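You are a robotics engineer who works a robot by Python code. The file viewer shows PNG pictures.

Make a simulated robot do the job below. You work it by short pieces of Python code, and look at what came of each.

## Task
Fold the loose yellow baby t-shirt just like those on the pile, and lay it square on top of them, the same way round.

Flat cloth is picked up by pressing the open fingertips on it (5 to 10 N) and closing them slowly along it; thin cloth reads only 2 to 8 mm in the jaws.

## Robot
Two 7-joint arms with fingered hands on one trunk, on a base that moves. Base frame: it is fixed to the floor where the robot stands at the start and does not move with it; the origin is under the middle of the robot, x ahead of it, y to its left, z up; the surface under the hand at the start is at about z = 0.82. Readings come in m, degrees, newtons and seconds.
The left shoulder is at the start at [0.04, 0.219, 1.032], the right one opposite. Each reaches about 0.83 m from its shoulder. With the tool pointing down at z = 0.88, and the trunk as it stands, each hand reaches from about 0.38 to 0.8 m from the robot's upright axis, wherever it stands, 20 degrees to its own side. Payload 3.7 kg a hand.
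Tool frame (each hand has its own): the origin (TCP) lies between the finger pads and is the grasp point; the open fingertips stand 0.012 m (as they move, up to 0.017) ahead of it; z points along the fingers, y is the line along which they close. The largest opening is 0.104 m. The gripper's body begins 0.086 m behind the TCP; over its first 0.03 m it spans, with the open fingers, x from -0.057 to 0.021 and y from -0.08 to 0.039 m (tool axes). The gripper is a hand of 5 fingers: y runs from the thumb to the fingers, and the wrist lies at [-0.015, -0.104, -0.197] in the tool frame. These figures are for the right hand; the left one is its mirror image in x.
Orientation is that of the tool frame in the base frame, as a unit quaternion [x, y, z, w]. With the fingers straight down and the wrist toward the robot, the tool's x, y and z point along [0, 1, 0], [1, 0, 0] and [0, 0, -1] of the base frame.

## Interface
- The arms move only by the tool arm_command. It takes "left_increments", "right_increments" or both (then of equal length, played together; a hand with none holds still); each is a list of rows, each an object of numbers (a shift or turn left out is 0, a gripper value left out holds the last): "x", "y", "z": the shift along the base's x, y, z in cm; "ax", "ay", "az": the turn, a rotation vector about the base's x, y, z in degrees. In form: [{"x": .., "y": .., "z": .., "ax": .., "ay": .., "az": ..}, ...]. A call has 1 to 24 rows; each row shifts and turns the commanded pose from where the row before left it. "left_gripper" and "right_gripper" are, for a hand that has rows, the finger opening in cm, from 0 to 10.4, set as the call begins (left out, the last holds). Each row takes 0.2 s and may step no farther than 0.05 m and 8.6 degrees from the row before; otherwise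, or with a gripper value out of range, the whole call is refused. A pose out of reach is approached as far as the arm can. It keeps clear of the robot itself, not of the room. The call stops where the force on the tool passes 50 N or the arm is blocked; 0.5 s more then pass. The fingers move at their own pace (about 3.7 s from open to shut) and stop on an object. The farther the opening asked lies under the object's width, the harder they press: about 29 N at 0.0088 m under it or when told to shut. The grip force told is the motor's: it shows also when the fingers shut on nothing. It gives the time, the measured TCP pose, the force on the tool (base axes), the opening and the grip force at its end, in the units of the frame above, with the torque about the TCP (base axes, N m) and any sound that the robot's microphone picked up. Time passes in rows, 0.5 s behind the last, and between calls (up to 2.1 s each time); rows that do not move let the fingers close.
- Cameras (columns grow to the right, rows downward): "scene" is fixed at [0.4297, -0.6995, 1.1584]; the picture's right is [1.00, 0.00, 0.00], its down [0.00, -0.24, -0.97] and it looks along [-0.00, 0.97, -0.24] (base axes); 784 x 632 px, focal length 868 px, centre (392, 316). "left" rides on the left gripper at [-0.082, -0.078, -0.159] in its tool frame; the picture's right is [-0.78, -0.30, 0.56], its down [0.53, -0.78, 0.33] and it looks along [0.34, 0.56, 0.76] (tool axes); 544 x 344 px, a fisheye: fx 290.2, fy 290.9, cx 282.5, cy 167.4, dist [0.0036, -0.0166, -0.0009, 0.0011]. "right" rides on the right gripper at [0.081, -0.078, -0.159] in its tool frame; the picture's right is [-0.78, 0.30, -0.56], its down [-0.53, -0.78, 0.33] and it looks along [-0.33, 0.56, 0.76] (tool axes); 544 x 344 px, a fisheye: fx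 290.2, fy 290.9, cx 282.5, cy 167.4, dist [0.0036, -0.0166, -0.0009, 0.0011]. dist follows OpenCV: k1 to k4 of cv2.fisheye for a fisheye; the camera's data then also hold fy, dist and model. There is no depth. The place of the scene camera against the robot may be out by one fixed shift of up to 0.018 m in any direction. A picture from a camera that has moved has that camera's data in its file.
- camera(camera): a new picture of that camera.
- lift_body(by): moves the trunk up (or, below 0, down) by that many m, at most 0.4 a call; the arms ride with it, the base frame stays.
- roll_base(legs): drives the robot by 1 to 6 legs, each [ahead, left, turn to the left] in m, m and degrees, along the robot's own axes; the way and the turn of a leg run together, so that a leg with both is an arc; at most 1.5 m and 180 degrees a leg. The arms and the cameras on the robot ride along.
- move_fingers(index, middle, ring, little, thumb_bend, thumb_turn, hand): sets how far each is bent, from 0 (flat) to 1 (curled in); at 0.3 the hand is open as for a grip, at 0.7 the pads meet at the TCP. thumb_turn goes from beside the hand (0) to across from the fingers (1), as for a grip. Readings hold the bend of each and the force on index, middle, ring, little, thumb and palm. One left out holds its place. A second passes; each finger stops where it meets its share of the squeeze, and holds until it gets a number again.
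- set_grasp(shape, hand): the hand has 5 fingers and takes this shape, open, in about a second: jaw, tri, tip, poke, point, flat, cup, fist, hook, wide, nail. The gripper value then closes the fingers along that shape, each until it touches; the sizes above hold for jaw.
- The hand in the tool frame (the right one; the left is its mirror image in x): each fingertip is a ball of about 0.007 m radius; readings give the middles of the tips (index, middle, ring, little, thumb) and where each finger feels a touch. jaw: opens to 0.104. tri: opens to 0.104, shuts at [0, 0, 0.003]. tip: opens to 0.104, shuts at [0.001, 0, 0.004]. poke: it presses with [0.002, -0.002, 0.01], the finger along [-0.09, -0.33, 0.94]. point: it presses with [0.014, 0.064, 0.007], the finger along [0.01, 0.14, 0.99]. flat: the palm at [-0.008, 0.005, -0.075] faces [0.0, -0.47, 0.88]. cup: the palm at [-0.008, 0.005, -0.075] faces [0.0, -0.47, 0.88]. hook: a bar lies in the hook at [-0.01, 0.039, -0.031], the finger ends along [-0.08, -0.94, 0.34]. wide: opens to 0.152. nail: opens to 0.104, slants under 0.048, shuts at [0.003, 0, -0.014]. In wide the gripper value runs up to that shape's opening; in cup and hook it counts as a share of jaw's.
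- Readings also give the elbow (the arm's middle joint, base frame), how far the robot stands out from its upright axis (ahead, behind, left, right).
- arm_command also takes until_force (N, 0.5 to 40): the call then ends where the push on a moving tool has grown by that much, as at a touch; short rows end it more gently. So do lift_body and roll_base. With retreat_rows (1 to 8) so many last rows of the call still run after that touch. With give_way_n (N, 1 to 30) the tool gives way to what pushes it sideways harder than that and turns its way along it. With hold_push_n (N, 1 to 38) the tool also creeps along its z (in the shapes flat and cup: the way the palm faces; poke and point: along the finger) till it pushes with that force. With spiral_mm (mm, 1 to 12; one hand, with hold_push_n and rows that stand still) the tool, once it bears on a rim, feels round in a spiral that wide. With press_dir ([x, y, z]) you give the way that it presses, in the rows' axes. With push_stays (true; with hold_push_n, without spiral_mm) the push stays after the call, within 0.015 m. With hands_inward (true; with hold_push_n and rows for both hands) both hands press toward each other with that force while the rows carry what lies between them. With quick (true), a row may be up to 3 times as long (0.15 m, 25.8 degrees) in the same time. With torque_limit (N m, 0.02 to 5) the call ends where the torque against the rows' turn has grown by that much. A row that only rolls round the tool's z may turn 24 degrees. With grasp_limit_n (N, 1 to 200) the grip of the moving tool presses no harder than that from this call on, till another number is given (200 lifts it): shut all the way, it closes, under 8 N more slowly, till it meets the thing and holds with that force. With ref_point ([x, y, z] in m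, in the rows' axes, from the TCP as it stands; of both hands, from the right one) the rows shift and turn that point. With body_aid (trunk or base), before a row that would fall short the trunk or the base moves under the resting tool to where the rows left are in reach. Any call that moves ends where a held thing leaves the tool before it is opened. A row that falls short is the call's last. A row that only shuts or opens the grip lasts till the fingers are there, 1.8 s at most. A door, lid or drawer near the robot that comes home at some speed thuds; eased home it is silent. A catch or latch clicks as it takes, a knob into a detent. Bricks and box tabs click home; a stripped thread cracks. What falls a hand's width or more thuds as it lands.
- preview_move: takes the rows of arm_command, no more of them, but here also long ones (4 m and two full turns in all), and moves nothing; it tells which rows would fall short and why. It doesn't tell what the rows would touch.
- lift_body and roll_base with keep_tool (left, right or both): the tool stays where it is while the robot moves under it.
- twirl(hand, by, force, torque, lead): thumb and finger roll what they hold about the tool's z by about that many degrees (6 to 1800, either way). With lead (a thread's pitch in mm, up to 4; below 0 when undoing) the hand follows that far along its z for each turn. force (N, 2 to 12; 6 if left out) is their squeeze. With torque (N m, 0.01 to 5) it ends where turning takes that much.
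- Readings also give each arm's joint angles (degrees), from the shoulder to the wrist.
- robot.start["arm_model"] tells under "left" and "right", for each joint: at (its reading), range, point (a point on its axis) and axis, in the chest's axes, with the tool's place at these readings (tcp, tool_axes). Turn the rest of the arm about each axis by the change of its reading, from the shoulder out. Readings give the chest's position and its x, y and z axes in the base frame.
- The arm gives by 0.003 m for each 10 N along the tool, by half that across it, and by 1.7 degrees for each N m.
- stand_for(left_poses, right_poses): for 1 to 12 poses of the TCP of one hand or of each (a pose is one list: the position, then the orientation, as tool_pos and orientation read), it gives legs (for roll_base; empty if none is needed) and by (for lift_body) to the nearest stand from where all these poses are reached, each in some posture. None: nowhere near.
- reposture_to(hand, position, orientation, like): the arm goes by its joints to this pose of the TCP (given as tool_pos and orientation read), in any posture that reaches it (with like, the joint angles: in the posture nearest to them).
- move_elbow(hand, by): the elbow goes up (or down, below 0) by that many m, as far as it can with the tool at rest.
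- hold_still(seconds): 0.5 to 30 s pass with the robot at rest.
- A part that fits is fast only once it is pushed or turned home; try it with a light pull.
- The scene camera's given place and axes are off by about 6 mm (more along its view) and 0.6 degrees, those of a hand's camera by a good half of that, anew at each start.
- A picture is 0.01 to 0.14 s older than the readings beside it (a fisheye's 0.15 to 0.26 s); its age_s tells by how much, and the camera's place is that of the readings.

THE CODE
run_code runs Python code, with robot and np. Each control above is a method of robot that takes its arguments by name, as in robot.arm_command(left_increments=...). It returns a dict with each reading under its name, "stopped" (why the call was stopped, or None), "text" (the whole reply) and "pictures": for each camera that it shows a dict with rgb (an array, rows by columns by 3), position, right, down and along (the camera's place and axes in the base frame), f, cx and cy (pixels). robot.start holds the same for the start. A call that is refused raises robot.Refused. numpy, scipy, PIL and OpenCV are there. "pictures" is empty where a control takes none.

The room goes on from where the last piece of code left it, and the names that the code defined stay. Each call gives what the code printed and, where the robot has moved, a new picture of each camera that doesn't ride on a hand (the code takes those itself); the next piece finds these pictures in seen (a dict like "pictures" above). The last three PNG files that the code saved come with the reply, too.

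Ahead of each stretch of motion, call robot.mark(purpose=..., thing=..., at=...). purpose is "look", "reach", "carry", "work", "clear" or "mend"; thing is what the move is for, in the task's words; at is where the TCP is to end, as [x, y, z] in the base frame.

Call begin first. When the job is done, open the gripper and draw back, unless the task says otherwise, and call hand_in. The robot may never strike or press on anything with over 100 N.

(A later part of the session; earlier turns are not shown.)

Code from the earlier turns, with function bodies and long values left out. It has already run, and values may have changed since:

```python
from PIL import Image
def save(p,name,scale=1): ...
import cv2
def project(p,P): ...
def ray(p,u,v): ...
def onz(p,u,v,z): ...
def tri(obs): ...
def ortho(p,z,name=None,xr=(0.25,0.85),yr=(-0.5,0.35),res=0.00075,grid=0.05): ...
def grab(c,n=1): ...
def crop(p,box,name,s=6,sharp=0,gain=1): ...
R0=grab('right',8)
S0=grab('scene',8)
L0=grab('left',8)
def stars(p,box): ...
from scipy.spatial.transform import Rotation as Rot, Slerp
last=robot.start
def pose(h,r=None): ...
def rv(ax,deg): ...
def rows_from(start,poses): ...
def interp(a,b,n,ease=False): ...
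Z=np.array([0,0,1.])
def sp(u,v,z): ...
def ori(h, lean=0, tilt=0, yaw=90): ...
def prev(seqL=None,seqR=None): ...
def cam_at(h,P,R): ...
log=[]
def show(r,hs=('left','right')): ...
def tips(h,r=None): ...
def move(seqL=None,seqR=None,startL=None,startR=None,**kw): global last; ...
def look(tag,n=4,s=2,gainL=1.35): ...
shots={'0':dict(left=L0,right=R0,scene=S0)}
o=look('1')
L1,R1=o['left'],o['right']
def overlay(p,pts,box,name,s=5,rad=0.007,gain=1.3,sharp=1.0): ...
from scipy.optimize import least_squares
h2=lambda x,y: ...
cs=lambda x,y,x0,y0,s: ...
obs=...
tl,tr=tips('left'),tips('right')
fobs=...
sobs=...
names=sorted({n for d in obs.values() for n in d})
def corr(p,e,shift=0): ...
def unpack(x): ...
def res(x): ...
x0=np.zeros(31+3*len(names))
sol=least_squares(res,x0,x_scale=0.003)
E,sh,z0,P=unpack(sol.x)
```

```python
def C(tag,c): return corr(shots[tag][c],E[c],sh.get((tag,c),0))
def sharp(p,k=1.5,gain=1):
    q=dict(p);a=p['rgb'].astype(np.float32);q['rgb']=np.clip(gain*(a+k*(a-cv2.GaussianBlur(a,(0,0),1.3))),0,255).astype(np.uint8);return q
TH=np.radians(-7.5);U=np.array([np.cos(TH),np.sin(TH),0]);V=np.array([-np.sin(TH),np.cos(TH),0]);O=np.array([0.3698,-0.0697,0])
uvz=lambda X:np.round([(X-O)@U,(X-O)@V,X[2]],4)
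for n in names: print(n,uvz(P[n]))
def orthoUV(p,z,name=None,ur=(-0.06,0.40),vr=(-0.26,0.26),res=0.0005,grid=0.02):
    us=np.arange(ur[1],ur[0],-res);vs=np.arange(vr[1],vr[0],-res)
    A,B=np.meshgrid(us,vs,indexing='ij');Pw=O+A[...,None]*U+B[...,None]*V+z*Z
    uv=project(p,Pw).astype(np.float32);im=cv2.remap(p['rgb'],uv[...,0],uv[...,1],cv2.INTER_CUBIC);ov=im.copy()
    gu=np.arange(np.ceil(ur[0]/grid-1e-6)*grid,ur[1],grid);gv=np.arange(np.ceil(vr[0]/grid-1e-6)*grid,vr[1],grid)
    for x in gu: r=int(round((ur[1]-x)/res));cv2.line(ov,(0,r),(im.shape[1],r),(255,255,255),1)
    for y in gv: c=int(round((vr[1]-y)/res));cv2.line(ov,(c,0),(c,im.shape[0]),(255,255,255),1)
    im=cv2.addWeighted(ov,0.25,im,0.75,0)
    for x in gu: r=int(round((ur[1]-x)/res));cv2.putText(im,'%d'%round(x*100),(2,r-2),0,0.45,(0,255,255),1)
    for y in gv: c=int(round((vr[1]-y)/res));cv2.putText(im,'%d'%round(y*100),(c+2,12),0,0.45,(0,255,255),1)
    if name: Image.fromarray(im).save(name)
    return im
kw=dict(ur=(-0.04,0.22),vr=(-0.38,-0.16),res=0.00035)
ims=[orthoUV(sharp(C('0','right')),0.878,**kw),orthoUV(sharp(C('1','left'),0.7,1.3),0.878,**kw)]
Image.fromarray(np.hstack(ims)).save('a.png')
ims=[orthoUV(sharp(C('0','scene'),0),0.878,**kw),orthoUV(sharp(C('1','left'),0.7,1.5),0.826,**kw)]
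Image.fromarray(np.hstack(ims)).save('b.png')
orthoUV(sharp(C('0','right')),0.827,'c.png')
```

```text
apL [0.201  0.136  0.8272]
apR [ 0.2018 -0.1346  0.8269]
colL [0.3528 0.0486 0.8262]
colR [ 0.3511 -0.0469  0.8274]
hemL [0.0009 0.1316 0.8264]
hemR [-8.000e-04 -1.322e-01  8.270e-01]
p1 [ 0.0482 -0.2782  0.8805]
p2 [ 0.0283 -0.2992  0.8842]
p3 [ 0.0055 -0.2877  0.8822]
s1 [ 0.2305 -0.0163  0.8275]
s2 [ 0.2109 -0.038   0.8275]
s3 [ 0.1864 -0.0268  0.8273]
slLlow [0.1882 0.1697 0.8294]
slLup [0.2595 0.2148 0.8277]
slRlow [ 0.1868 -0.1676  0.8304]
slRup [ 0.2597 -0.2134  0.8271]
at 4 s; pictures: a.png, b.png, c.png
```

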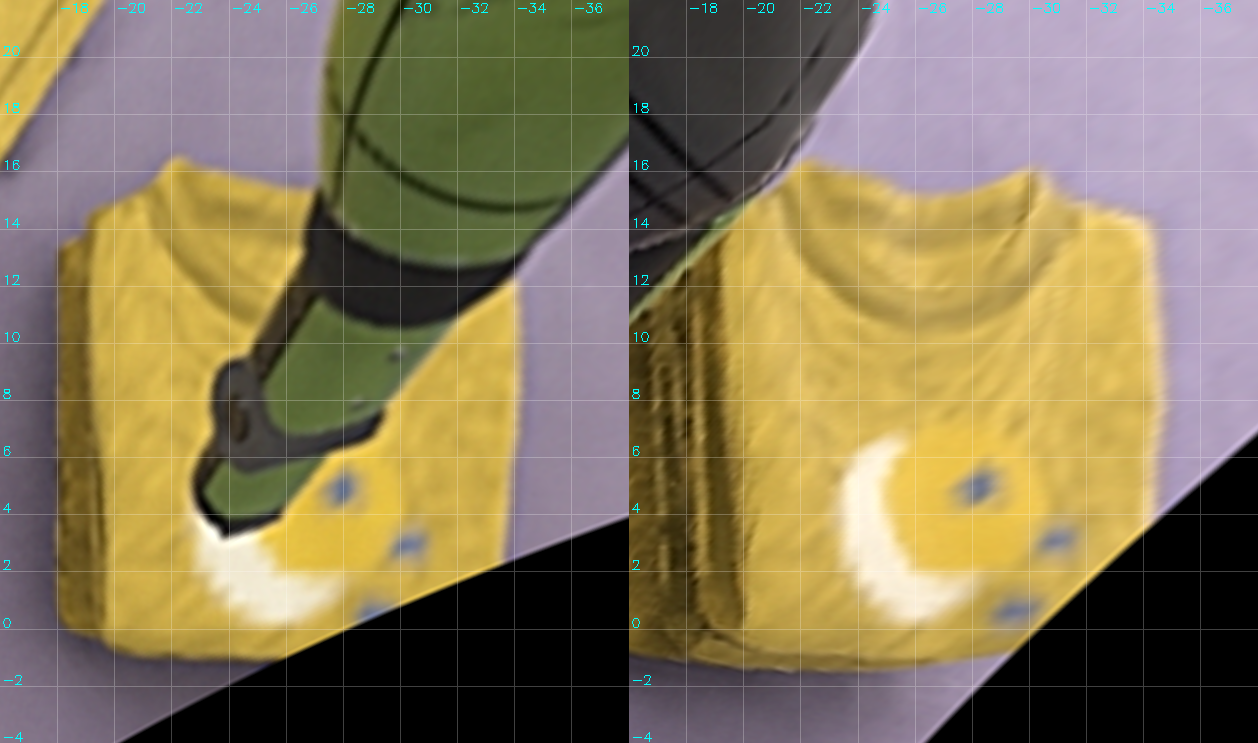

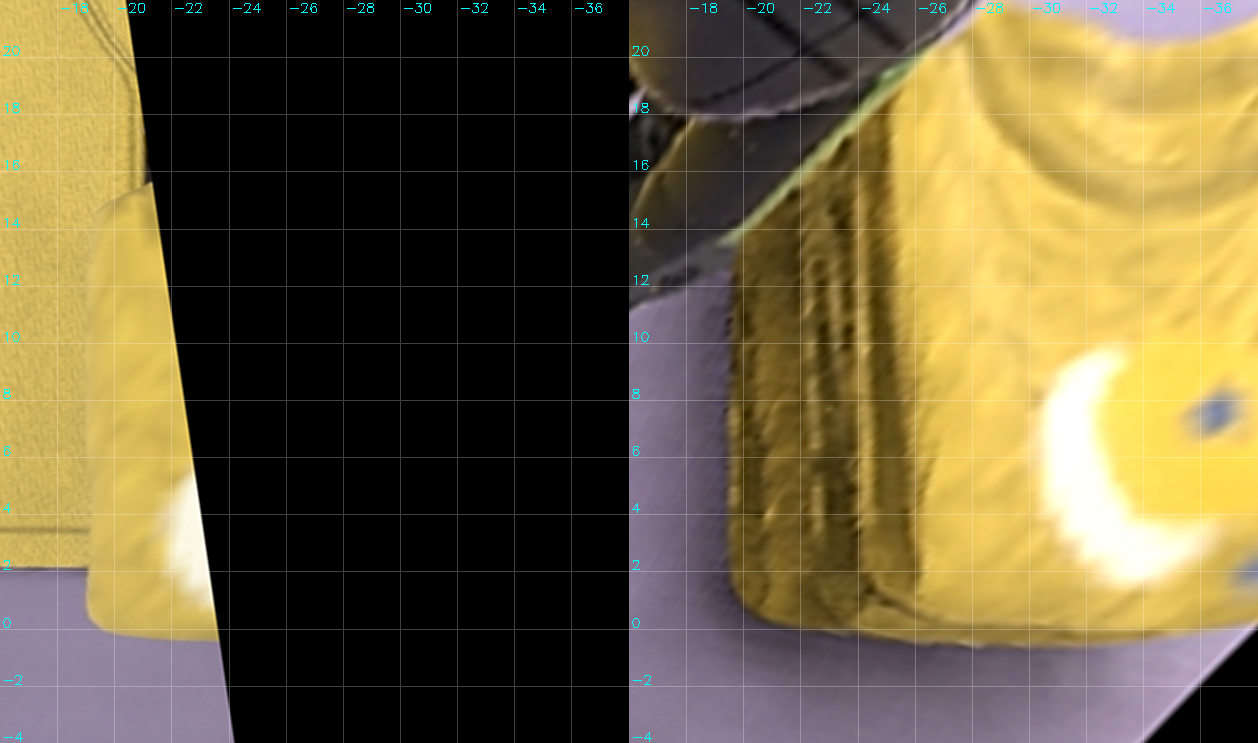

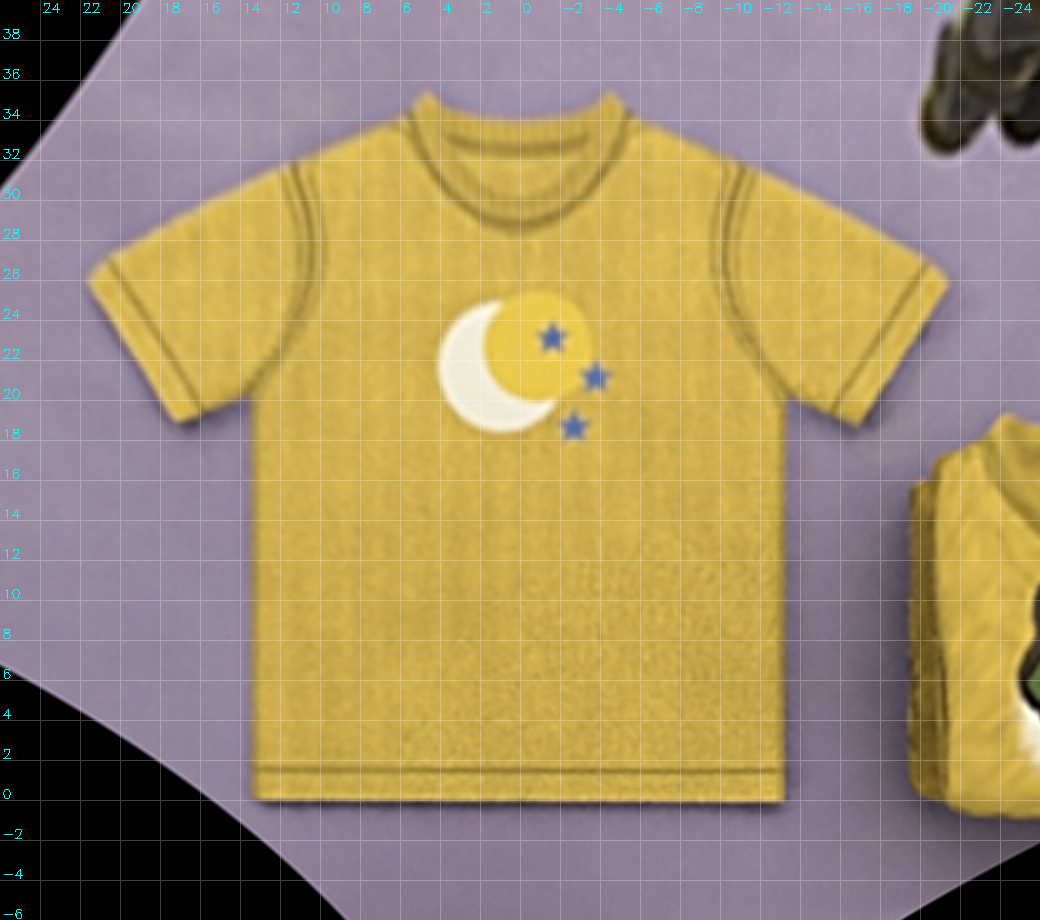

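```python
gL=(sp(0.024,-0.078,0.847)-[0,0.0015,0],ori('left',0,1));gR=(sp(0.303,-0.078,0.850)+[0,0.0015,0],ori('right',20,-2.5))
robot.mark(purpose='reach',thing='loose yellow t-shirt, right fold line',at=[float(x) for x in gR[0]-[0,0,0.011]])
def curve(a,b,n,zpow=1.6):
    out=interp(a,b,n);res=[]
    s=Slerp([0,1],Rot.concatenate([a[1],b[1]]))
    for i in range(1,n+1):
        t=i/n;th=1-(1-t)**2;tz=3*t*t-2*t**3
        p=a[0]+(b[0]-a[0])*np.array([th,th,tz]);res.append((p,s(th)))
    return res
r=move(curve(pose('left'),gL,6),curve(pose('right'),gR,6))
still=lambda n:[{} for _ in range(n)]
def cmd(**kw):
    global last
    r=robot.arm_command(**kw);last=r;log.append(r);show(r);return r
r=cmd(left_increments=[{'z':0}]*6,right_increments=[{'z':0}]*6,hold_push_n=7,press_dir=[0,0,-1])
print(r['text'])
o=look('2')
```

```text
t 6.0 stopped: None
left pos [0.3833, -0.1524, 0.8475] F [0.1, 0.2, -0.1] w 0.0404 grip 0.0 ff [0.0, 0.0, 0.0, 0.0, 0.0, 0.1]
right pos [0.66, -0.1849, 0.8507] F [-0.1, 0.1, 0.2] w 0.0406 grip 0.2 ff [0.1, 0.0, 0.1, 0.1, 0.0, 0.1]
t 7.7 stopped: None
left pos [0.383, -0.1516, 0.8313] F [0.5, 0.1, 3.8] w 0.0406 grip 0.1 ff [0.1, 0.0, 0.1, 0.0, 0.0, 0.1]
right pos [0.6599, -0.1837, 0.8373] F [-0.1, -0.2, 7.2] w 0.0412 grip 0.1 ff [1.5, 0.1, 0.1, 0.0, 0.1, 0.0]
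time_s: 7.7
left_tool_pos: [0.383, -0.1516, 0.8313]
left_orientation: [0.998, -0.065, 0.0, 0.009]
left_wrist_force: [0.5, 0.1, 3.8]
left_mean force: [0.16, -0.08, 0.76]
left_wrist_torque: [0.1, 0.02, -0.02]
left_width: 0.0406
left_grasp_force: 0.1
left_shape: jaw
left_bend: [0.55, 0.55, 0.54, 0.55, 0.54, 1.0]
left_finger forces: [0.1, 0.0, 0.1, 0.0, 0.0, 0.1]
left_fingertips: [[-0.0065, 0.0267, 0.0046], [0.011, 0.0273, 0.0032], [0.0273, 0.0286, -0.0005], [0.0421, 0.0297, -0.0116], [0.0008, -0.0284, 0.0029]]
left_joint angles: [74.1, 5.5, -71.8, 91.5, 84.4, -69.7, -16.8]
left_elbow: [0.3469, 0.2311, 0.9511]
right_tool_pos: [0.6599, -0.1837, 0.8373]
right_orientation: [0.069, 0.982, 0.013, 0.177]
right_wrist_force: [-0.1, -0.2, 7.2]
right_mean force: [0.21, 0.06, 2.05]
right_wrist_torque: [-0.09, 0.08, 0.03]
right_width: 0.0412
right_grasp_force: 0.1
right_shape: jaw
right_bend: [0.55, 0.55, 0.54, 0.55, 0.53, 1.0]
right_finger forces: [1.5, 0.1, 0.1, 0.0, 0.1, 0.0]
right_fingertips: [[0.0064, 0.026, 0.0041], [-0.0104, 0.0267, 0.0027], [-0.0274, 0.0286, 0.0005], [-0.0419, 0.0285, -0.0118], [-0.0018, -0.0277, 0.0037]]
right_touch: [[0.0089, 0.0276, 0.0123], -, -, -, -]
right_joint angles: [81.4, 33.7, -73.1, 57.5, 105.7, -61.7, -72.7]
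right_elbow: [0.312, -0.3792, 0.9961]
left joints allow a turn about the tool's z of: [80.0, -140.0]
right joints allow a turn about the tool's z of: [200.0, -30.0]
trunk travel left (down, up): [-0.269, 0.202]
robot x, y, heading: [0.0023, -0.0029, -0.2]
stands out: [0.71, 0.41, 0.29, 0.45]
chest position: [0.0014, -0.001, 1.0314]
chest axes: [[1.0, -0.0001, -0.0013], [0.0001, 1.0, 0.0011], [0.0013, -0.0011, 1.0]]
at 8 s; pictures: scene, l.png, r.png
```

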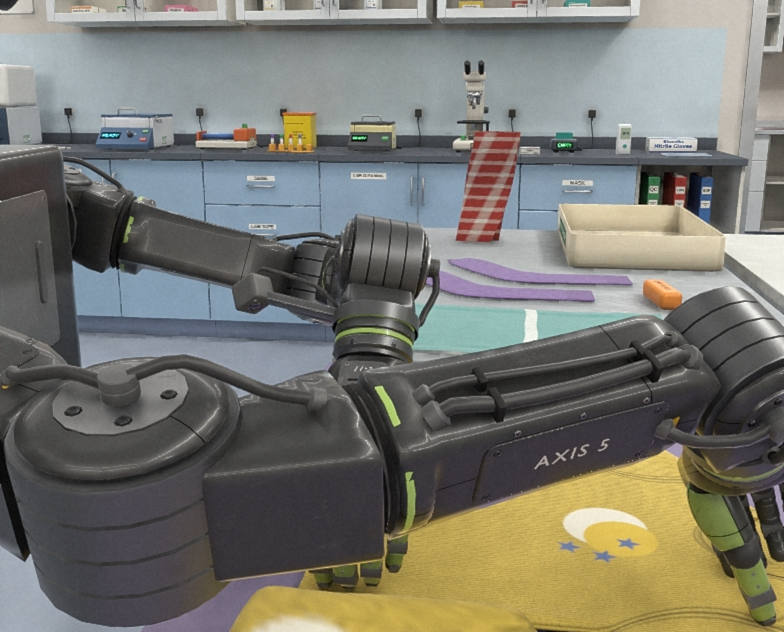

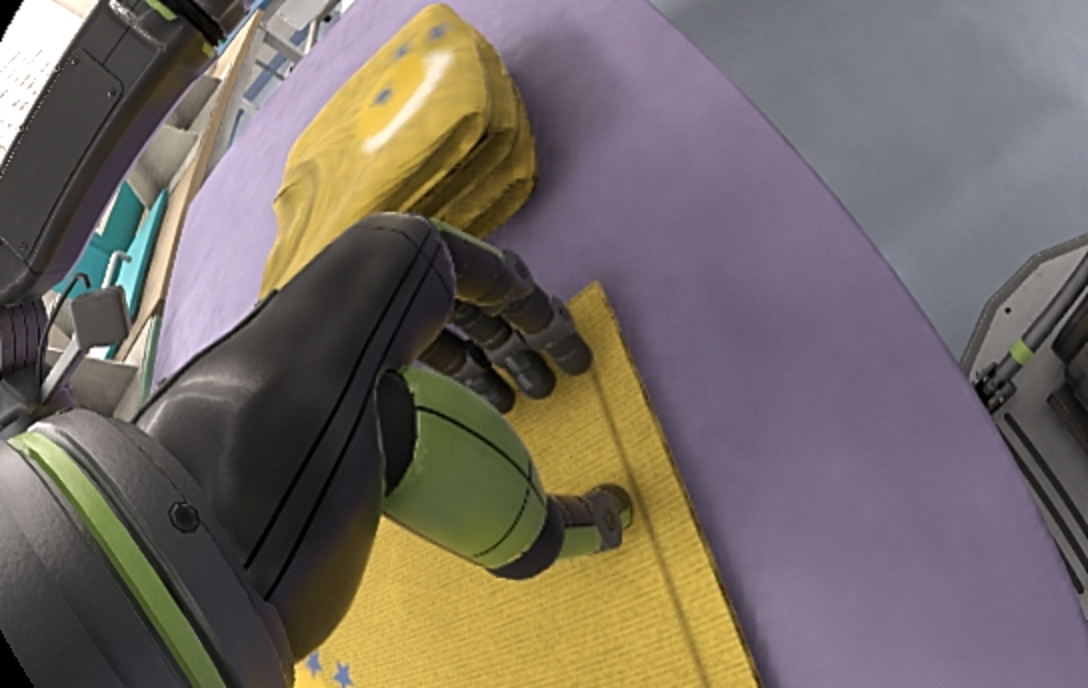

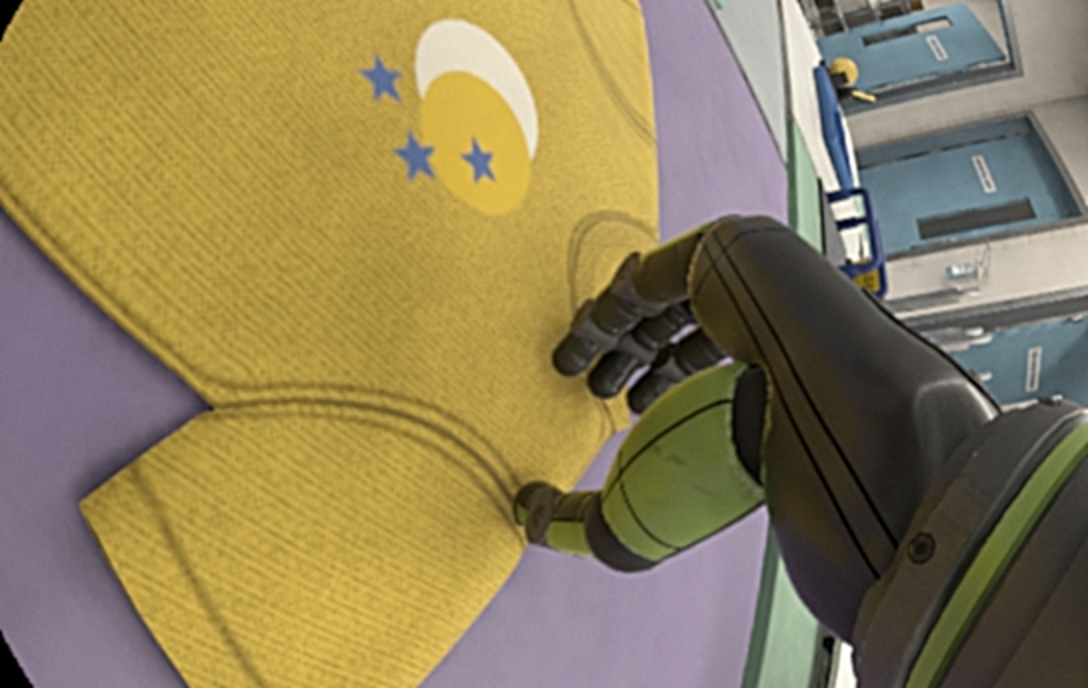

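```python
robot.mark(purpose='work',thing='loose yellow t-shirt, pinch up the right fold line',at=list(last['right_tool_pos']))
def rotrow(ax,deg): w=np.asarray(ax)*deg;return dict(ax=float(w[0]),ay=float(w[1]),az=float(w[2]))
r=cmd(left_increments=[rotrow(U,2.0)]+[{'z':0}]*3,right_increments=[rotrow(U,-1.0)]+[{'z':0}]*3,hold_push_n=7,press_dir=[0,0,-1])
print(r['left_fingertips'],r['right_fingertips'])
r=cmd(left_increments=[{'z':0}]*8,right_increments=[{'z':0}]*8,hold_push_n=7,press_dir=[0,0,-1],left_gripper=0,right_gripper=0)
print(r['text'])
o=look('3')
```

```text
t 8.7 stopped: None
left pos [0.3831, -0.1523, 0.8311] F [0.5, 0.5, 6.8] w 0.0386 grip 0.0 ff [0.1, 0.0, 0.0, 0.1, 0.0, 0.0]
right pos [0.6602, -0.1839, 0.8383] F [-0.3, 0.1, 7.1] w 0.0388 grip 0.0 ff [3.3, 0.0, 0.1, 0.0, 0.0, 0.0]
[[-0.0065, 0.0267, 0.0046], [0.0112, 0.0269, 0.0044], [0.0273, 0.0286, -0.0005], [0.0421, 0.0297, -0.0116], [-0.0003, -0.0282, 0.0027]] [[0.0064, 0.0263, 0.0039], [-0.0104, 0.0267, 0.0027], [-0.0274, 0.0286, 0.0005], [-0.0419, 0.0285, -0.0118], [0.0009, -0.0268, 0.0023]]
t 12.8 stopped: None
left pos [0.3831, -0.1524, 0.8308] F [0.4, 1.2, 7.7] w 0.0 grip 28.9 ff [0.0, 0.0, 0.1, 0.0, 0.0, 0.0]
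right pos [0.6599, -0.1829, 0.839] F [-0.4, 0.0, 6.5] w 0.0 grip 28.8 ff [1.6, 0.0, 0.1, 0.1, 0.1, 0.1]
time_s: 12.8
left_tool_pos: [0.3831, -0.1524, 0.8308]
left_orientation: [0.998, -0.065, 0.0, -0.004]
left_wrist_force: [0.4, 1.2, 7.7]
left_mean force: [0.51, 1.06, 6.84]
left_wrist_torque: [-0.01, -0.02, 0.0]
left_width: 0.0
left_grasp_force: 28.9
left_shape: jaw
left_bend: [0.7, 0.71, 0.72, 0.72, 0.7, 1.0]
left_finger forces: [0.0, 0.0, 0.1, 0.0, 0.0, 0.0]
left_fingertips: [[-0.0056, 0.0044, 0.0046], [0.0111, 0.0029, 0.0025], [0.028, 0.0001, 0.0001], [0.0424, 0.0024, -0.0117], [0.0016, -0.0092, 0.0024]]
left_joint angles: [74.8, 4.5, -72.2, 90.4, 84.4, -70.9, -16.5]
left_elbow: [0.3479, 0.2252, 0.954]
right_tool_pos: [0.6599, -0.1829, 0.839]
right_orientation: [0.067, 0.982, 0.005, 0.175]
right_wrist_force: [-0.4, 0.0, 6.5]
right_mean force: [-0.12, 0.15, 6.93]
right_wrist_torque: [-0.01, 0.04, -0.01]
right_width: 0.0
right_grasp_force: 28.8
right_shape: jaw
right_bend: [0.67, 0.71, 0.72, 0.72, 0.7, 1.0]
right_finger forces: [1.6, 0.0, 0.1, 0.1, 0.1, 0.1]
right_fingertips: [[0.0083, 0.0049, 0.0046], [-0.0099, 0.0016, 0.0052], [-0.0286, 0.0005, 0.0002], [-0.0423, 0.0021, -0.0118], [0.0017, -0.0073, 0.005]]
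right_touch: [[0.0125, 0.0083, 0.012], -, -, -, -]
right_joint angles: [81.9, 33.2, -73.4, 57.1, 105.0, -62.4, -72.2]
right_elbow: [0.314, -0.377, 0.999]
left joints allow a turn about the tool's z of: [80.0, -140.0]
right joints allow a turn about the tool's z of: [200.0, -30.0]
trunk travel left (down, up): [-0.269, 0.202]
robot x, y, heading: [0.0023, -0.0029, -0.2]
stands out: [0.71, 0.41, 0.28, 0.45]
chest position: [0.0011, -0.0007, 1.0313]
chest axes: [[1.0, 0.0, -0.001], [0.0, 1.0, 0.0008], [0.001, -0.0008, 1.0]]
at 13 s; pictures: scene, l.png, r.png
```

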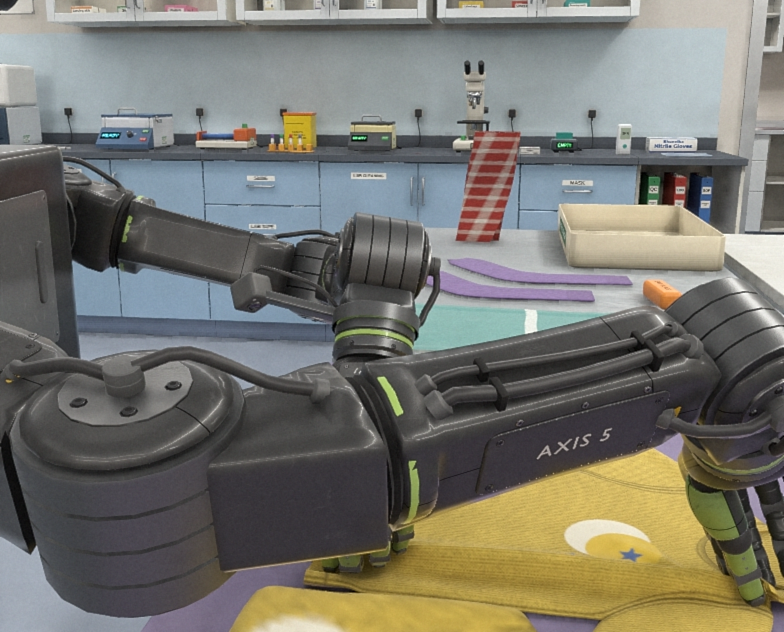

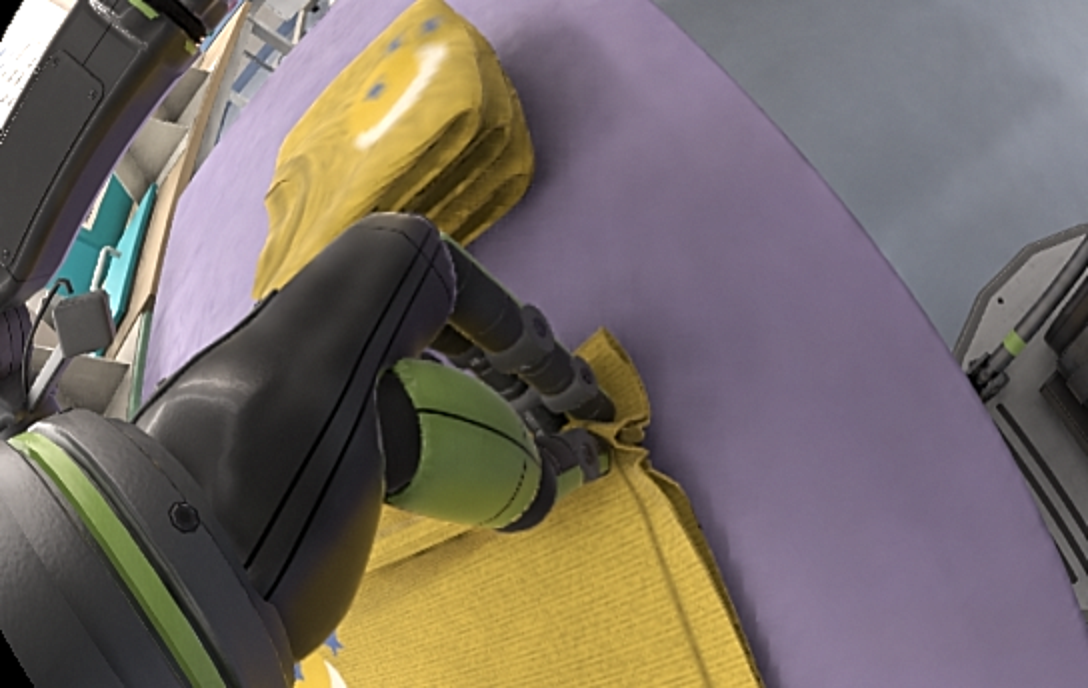

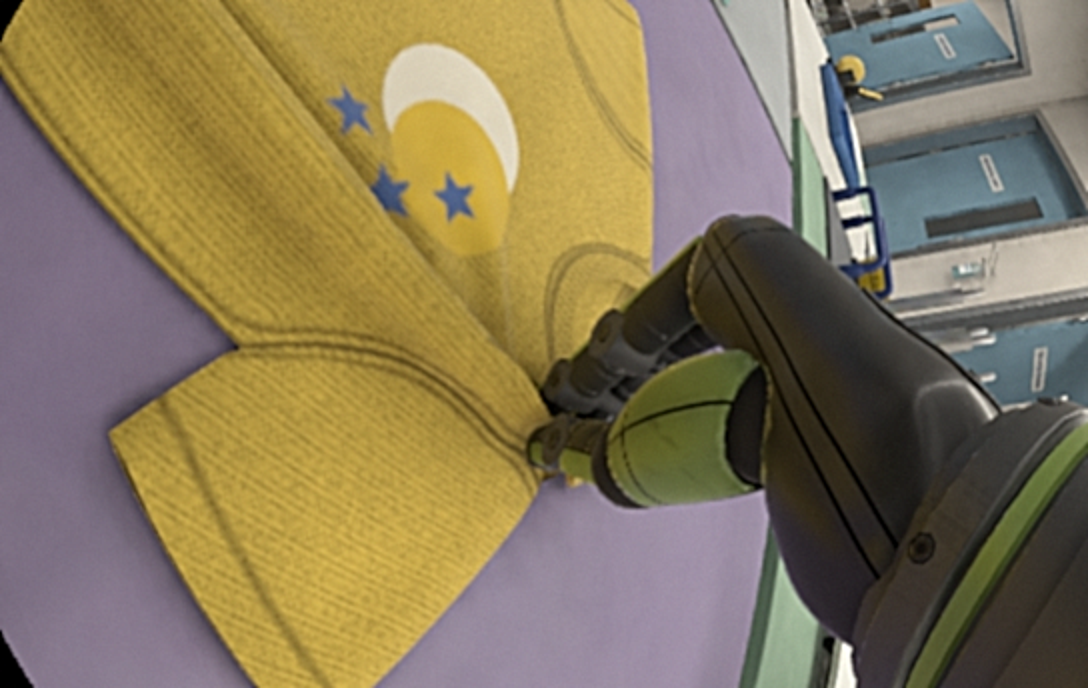

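```python
crop(o['left'],(260,140,360,270),'z.png',8,0.8,1.4)
PL0,RL0=pose('left');PR0,RR0=pose('right')
print(uvz(PL0),uvz(PR0))
def both(path,**kw):
    # path: list of (du,dv,dz,tilt) offsets from the pinch poses
    sl=[(PL0+a*U+b*V+c*Z,rv(U,-t)*RL0) for a,b,c,t in path];sr=[(PR0+a*U+b*V+c*Z,rv(U,-t)*RR0) for a,b,c,t in path]
    return sl,sr
path=[(0,0.001,0.008,0),(0,0.006,0.02,0),(0,0.015,0.036,0),(0,0.027,0.053,0),(0,0.04,0.07,0)]
sl,sr=both(path)
robot.mark(purpose='work',thing='loose yellow t-shirt, lift the right fold line',at=[float(x) for x in sr[-1][0]])
r=move(sl,sr)
o=look('4')
```

```text
[ 0.024  -0.0803  0.8308] [ 0.3024 -0.0744  0.839 ]
t 14.8 stopped: None
left pos [0.3886, -0.1122, 0.8974] F [0.6, 0.1, 0.0] w 0.0 grip 29.0 ff [0.0, 0.0, 0.0, 0.0, 0.1, 0.1]
right pos [0.6649, -0.1437, 0.9041] F [-0.4, 0.4, 0.1] w 0.0 grip 12.4 ff [0.1, 0.1, 0.1, 0.0, 0.0, 0.0]
at 15 s; pictures: scene, z.png, l.png, r.png
```

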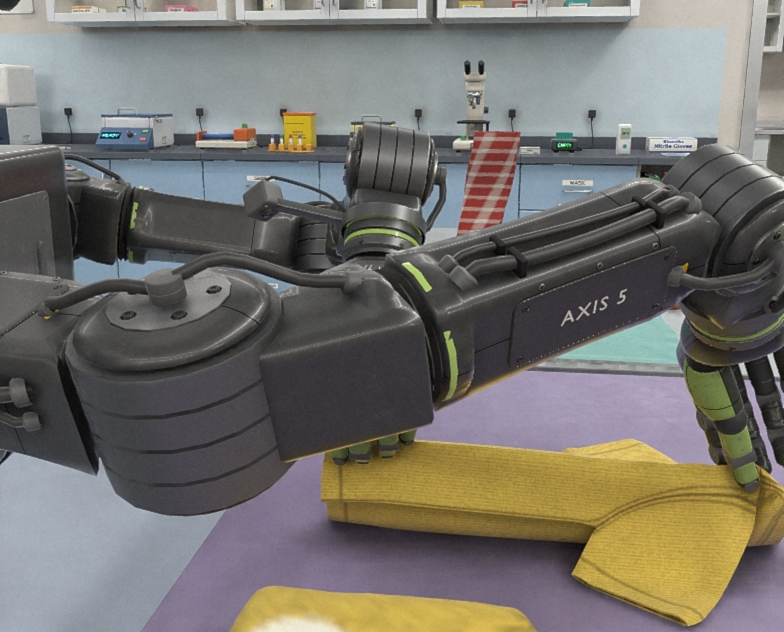

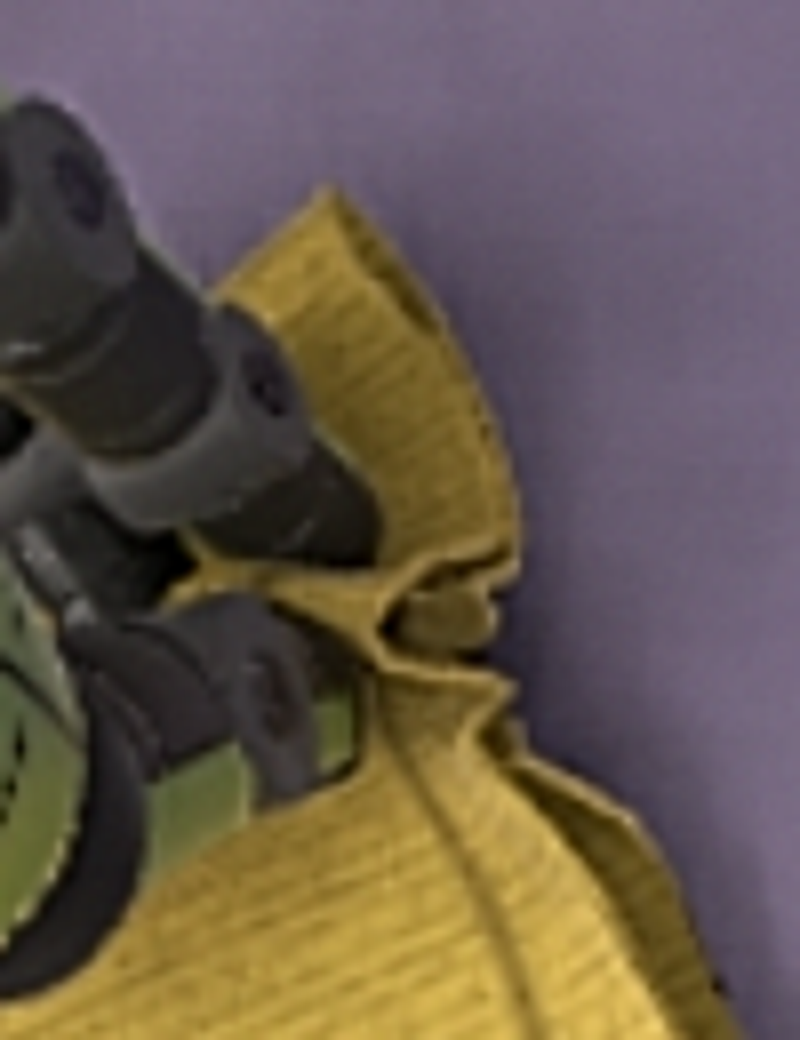

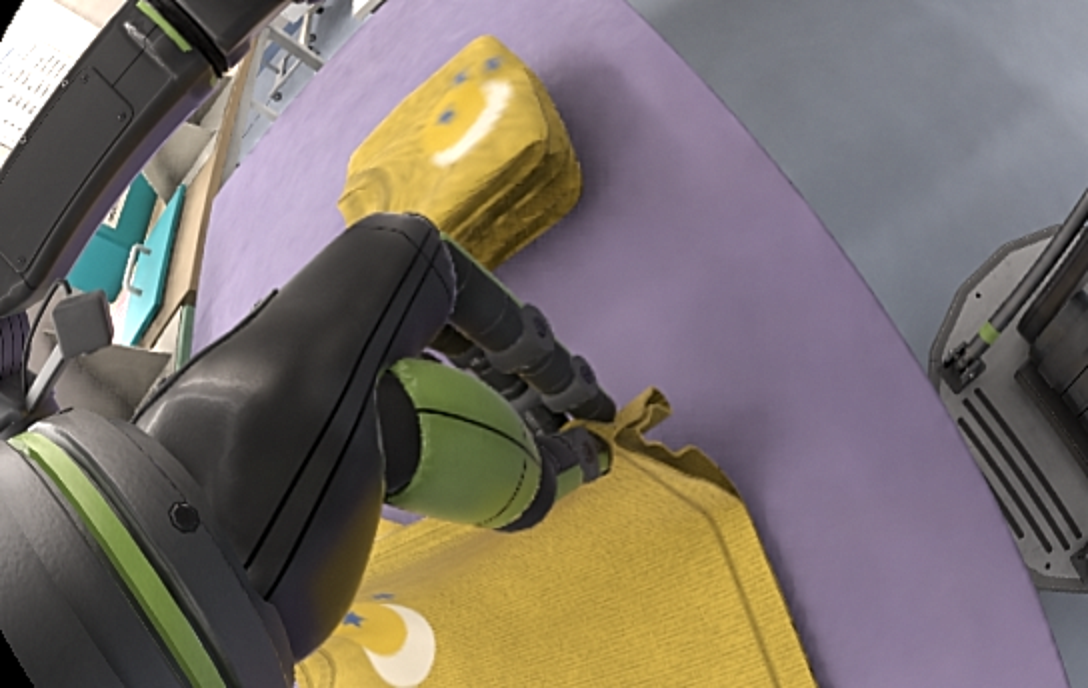

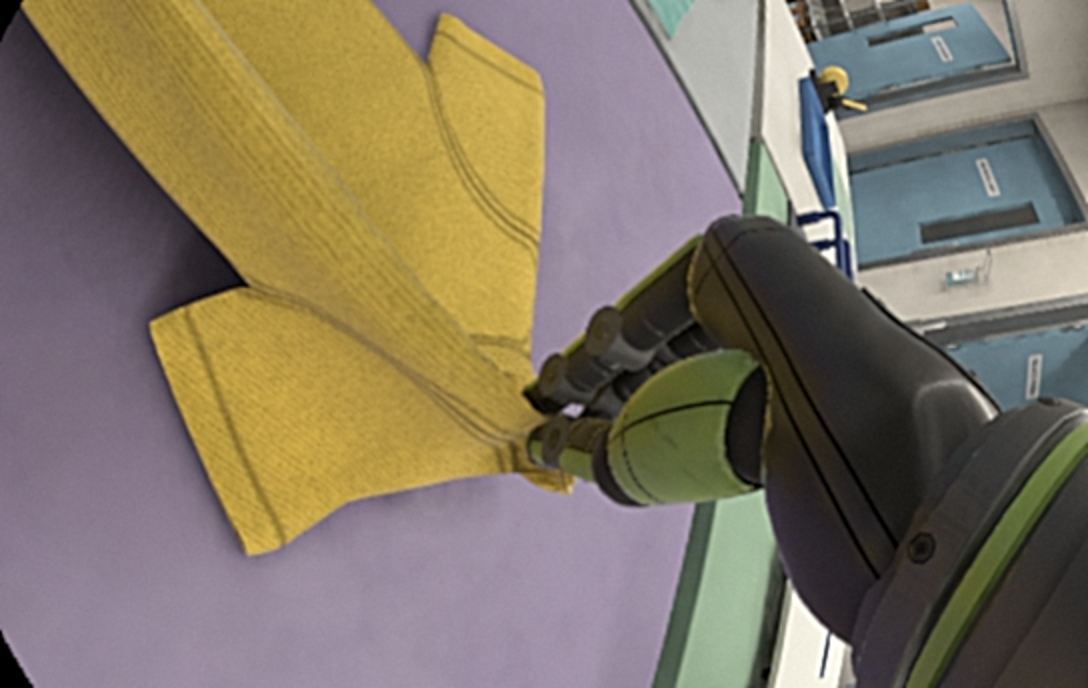

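```python
print(last['right_fingertips'],last['right_bend'])
path=[(0,0.055,0.087,0),(0,0.075,0.105,0),(0,0.095,0.121,0),(0,0.112,0.133,0),(0,0.122,0.139,0)]
sl,sr=both(path)
r=prev(sl,sr)
if 'every row' in r['text']:
    robot.mark(purpose='work',thing='loose yellow t-shirt, lift the right fold line',at=[float(x) for x in sr[-1][0]])
    r=move(sl,sr)
    o=look('5')
```

```text
[[0.0098, 0.0041, 0.005], [-0.0113, 0.0024, 0.0039], [-0.0286, 0.0005, 0.0002], [-0.0423, 0.0021, -0.0118], [0.0016, -0.006, 0.0035]] [0.67, 0.71, 0.72, 0.72, 0.7, 1.0]
every row is in reach
left fingertips at the last pose, as now bent (base frame): [[0.392, -0.035, 0.965], [0.409, -0.036, 0.966], [0.426, -0.035, 0.97], [0.44, -0.039, 0.982], [0.401, -0.024, 0.967]]
right fingertips at the last pose, as now bent (base frame): [[0.669, -0.056, 0.97], [0.688, -0.062, 0.978], [0.702, -0.066, 0.987], [0.711, -0.066, 1.004], [0.674, -0.068, 0.973]]
t 19.5 stopped: None
left pos [0.3989, -0.0322, 0.97] F [0.6, 0.2, -0.2] w 0.0 grip 29.1 ff [0.0, 0.0, 0.0, 0.1, 0.0, 0.0]
right pos [0.6756, -0.0616, 0.9778] F [-0.5, 0.2, 0.2] w 0.0 grip 13.0 ff [0.0, 0.0, 0.0, 0.1, 0.1, 0.0]
at 20 s; pictures: scene, l.png, r.png
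```

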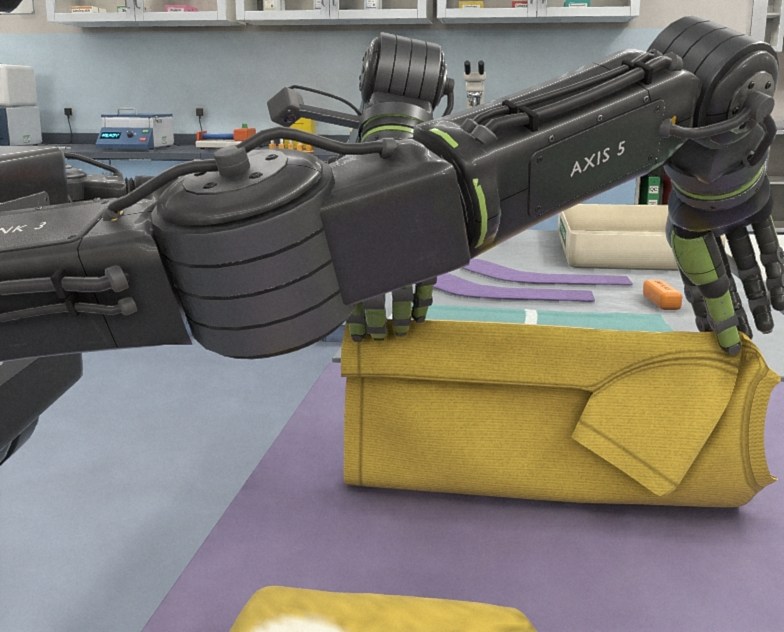

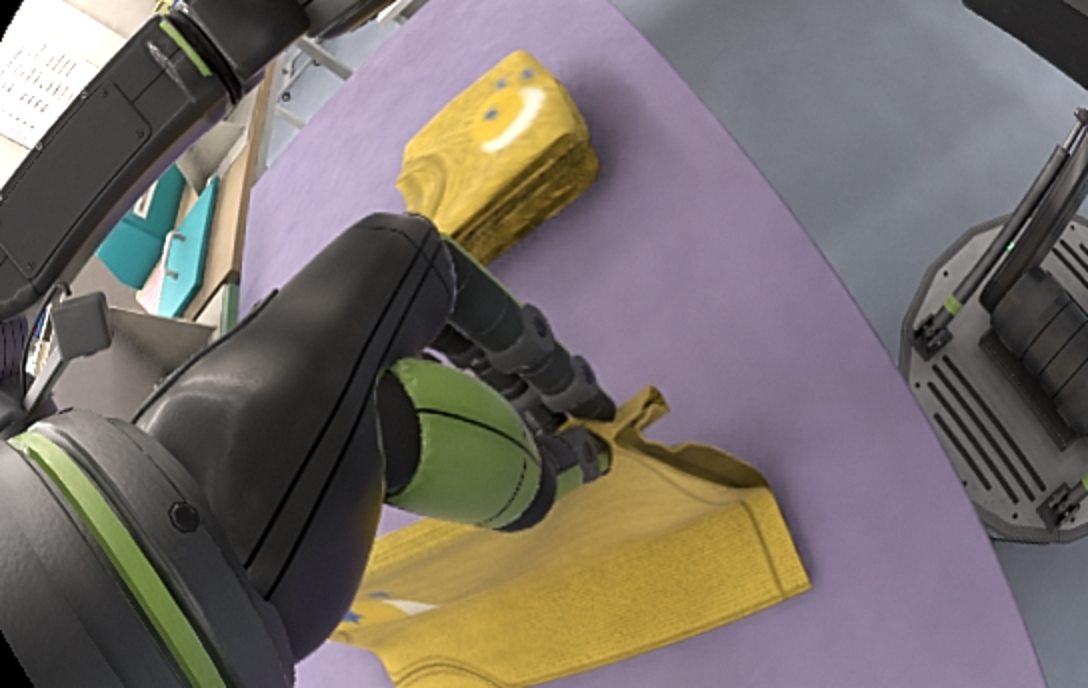

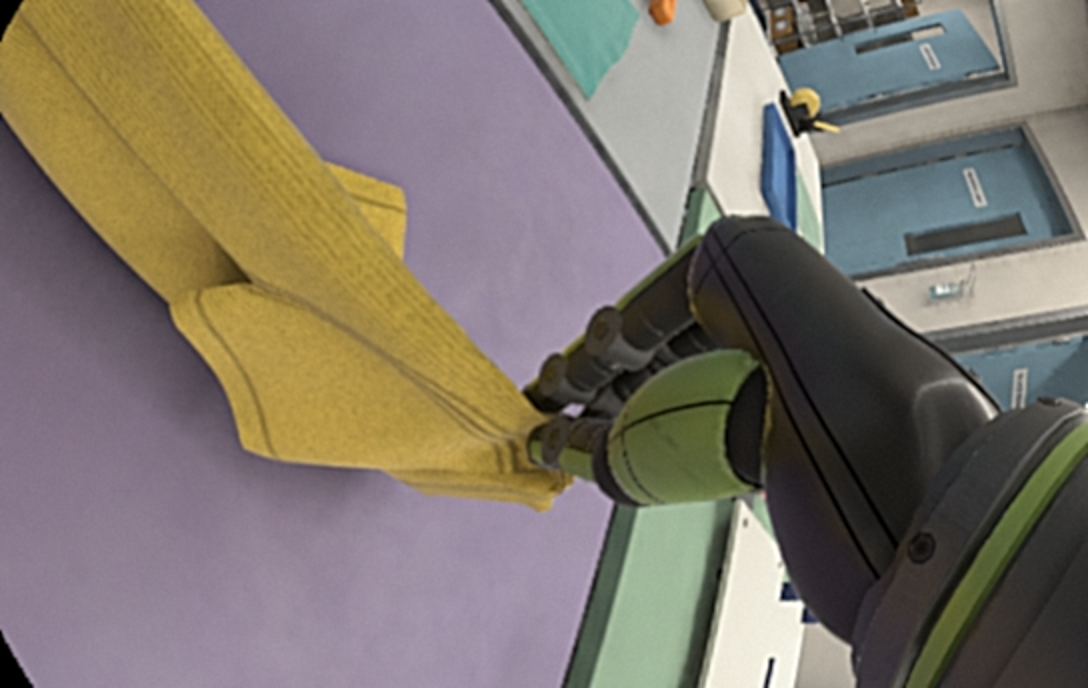

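```python
Lc,Rc,Sc=C('5','left'),C('5','right'),C('5','scene')
def T(*ob):
    X,e=tri(list(ob));return uvz(X),[x.tolist() for x in e]
print('sleeve tip',T((Sc,661,495),(Rc,*h2(243,449))))
print('sleeve low',T((Sc,572,436),(Rc,*h2(170,306))))
print('armpit',T((Sc,591,391),(Rc,*h2(246,282))))
print('hem corner',T((Sc,342,375),(Lc,*h2(668,408))))
print('left hem corner',uvz(onz(Lc,*h2(809,588),0.827)), 'bend',uvz(onz(Lc,*h2(771,487),0.832)),uvz(onz(Sc,345,484,0.826)),uvz(onz(Sc,738,507,0.826)))
print(uvz(pose('left')[0]),uvz(pose('right')[0]))
def onv(p,u_,v_,vv):
    d=ray(p,u_,v_);o_=p['position'];t=(vv-(o_-O)@V)/(d@V);return uvz(o_+t*d)
for px in[(345,322),(450,321),(550,326),(650,331),(745,334),(342,375),(450,381),(591,391),(781,379),(777,481)]: print(px,onv(Sc,*px,0.042))
crop(Sc,(320,290,784,530),'a.png',3,0.5)
crop(Lc,(260,170,420,310),'b.png',7,0.8,1.4)
```

```text
sleeve tip (array([0.2542, 0.0112, 0.8547]), [[-4.1, 0.7], [3.0, 2.1]])
sleeve low (array([0.1884, 0.0276, 0.8932]), [[-0.7, -0.1], [0.6, 0.6]])
armpit (array([0.2012, 0.0386, 0.9272]), [[-1.5, 0.0], [1.4, 1.3]])
hem corner (array([0.0041, 0.0345, 0.9315]), [[-0.5, 0.1], [-0.5, 0.3]])
left hem corner [0.0028 0.1171 0.827 ] bend [-0.0016  0.0607  0.832 ] [0.0023 0.0555 0.826 ] [0.3288 0.0611 0.826 ]
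[0.024 0.041 0.97 ] [0.3021 0.0479 0.9778]
(345, 322) [0.0058 0.042  0.9741]
(450, 321) [0.0902 0.042  0.9785]
(550, 326) [0.1682 0.042  0.9777]
(650, 331) [0.244 0.042 0.977]
(745, 334) [0.3139 0.042  0.9778]
(342, 375) [0.003  0.042  0.9291]
(450, 381) [0.0914 0.042  0.9286]
(591, 391) [0.2027 0.042  0.9262]
(781, 379) [0.3438 0.042  0.9435]
(777, 481) [0.3502 0.042  0.8595]
at 20 s; pictures: a.png, b.png
```

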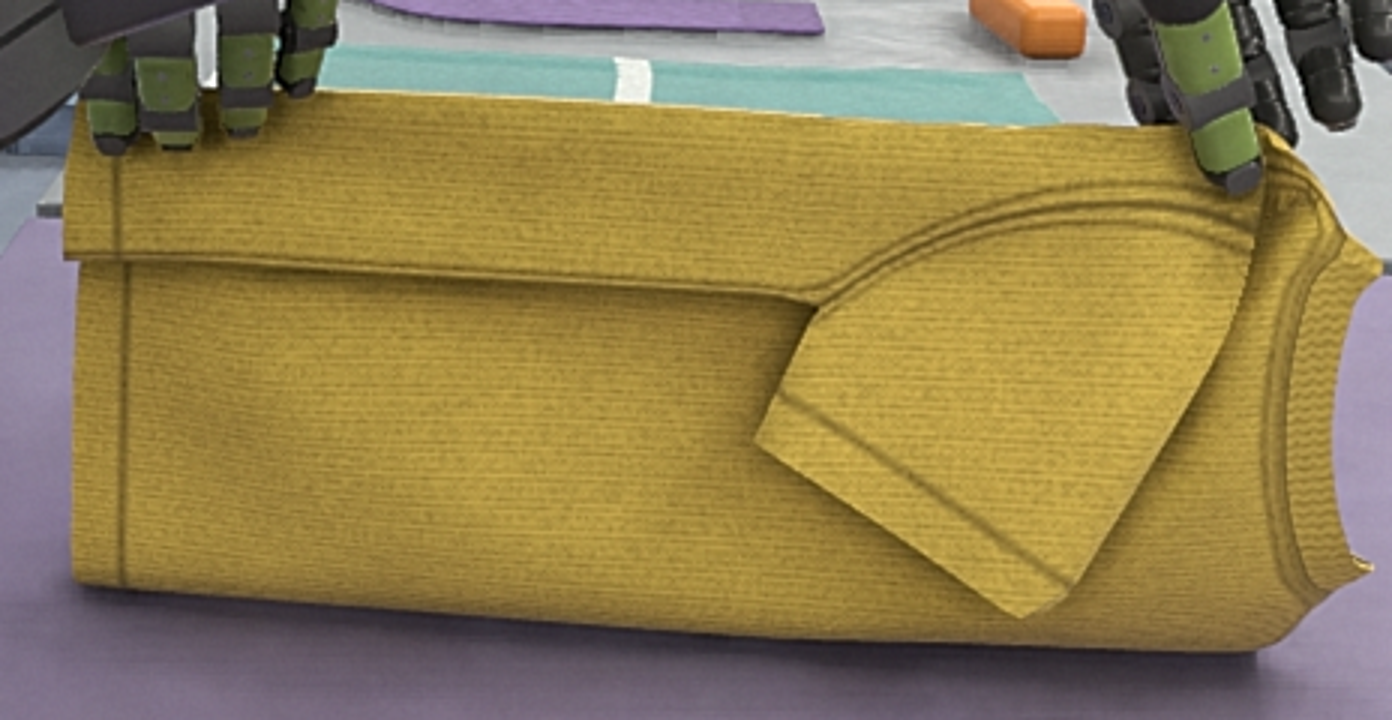

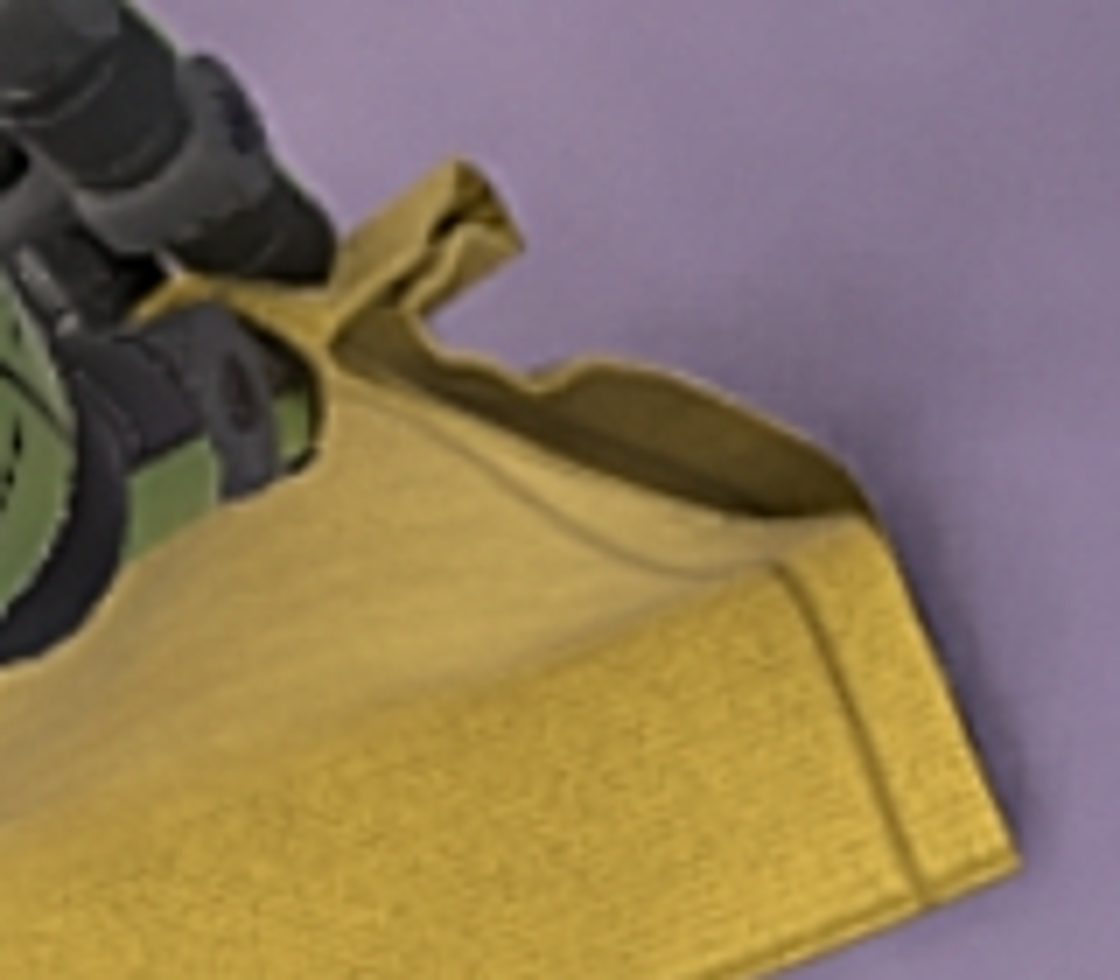

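```python
path=[(0,0.123,0.126,-1),(0,0.118,0.112,-3),(0,0.102,0.104,-5),(0,0.082,0.101,-7),(0,0.063,0.095,-9),(0,0.048,0.085,-11)]
sl,sr=both(path)
robot.mark(purpose='work',thing='loose yellow t-shirt, fold the right side under',at=[float(x) for x in PR0-0.045*V+0.007*Z])
r=move(sl,sr)
o=look('6')
```

```text
t 22.0 stopped: None
left pos [0.3893, -0.1052, 0.915] F [0.4, 0.2, 0.2] w 0.0 grip 29.0 ff [0.0, 0.0, 0.0, 0.1, 0.1, 0.1]
right pos [0.6666, -0.1368, 0.9243] F [0.4, 0.6, 0.4] w 0.0 grip 13.0 ff [0.1, 0.0, 0.0, 0.0, 0.0, 0.1]
at 22 s; pictures: scene, l.png, r.png
```

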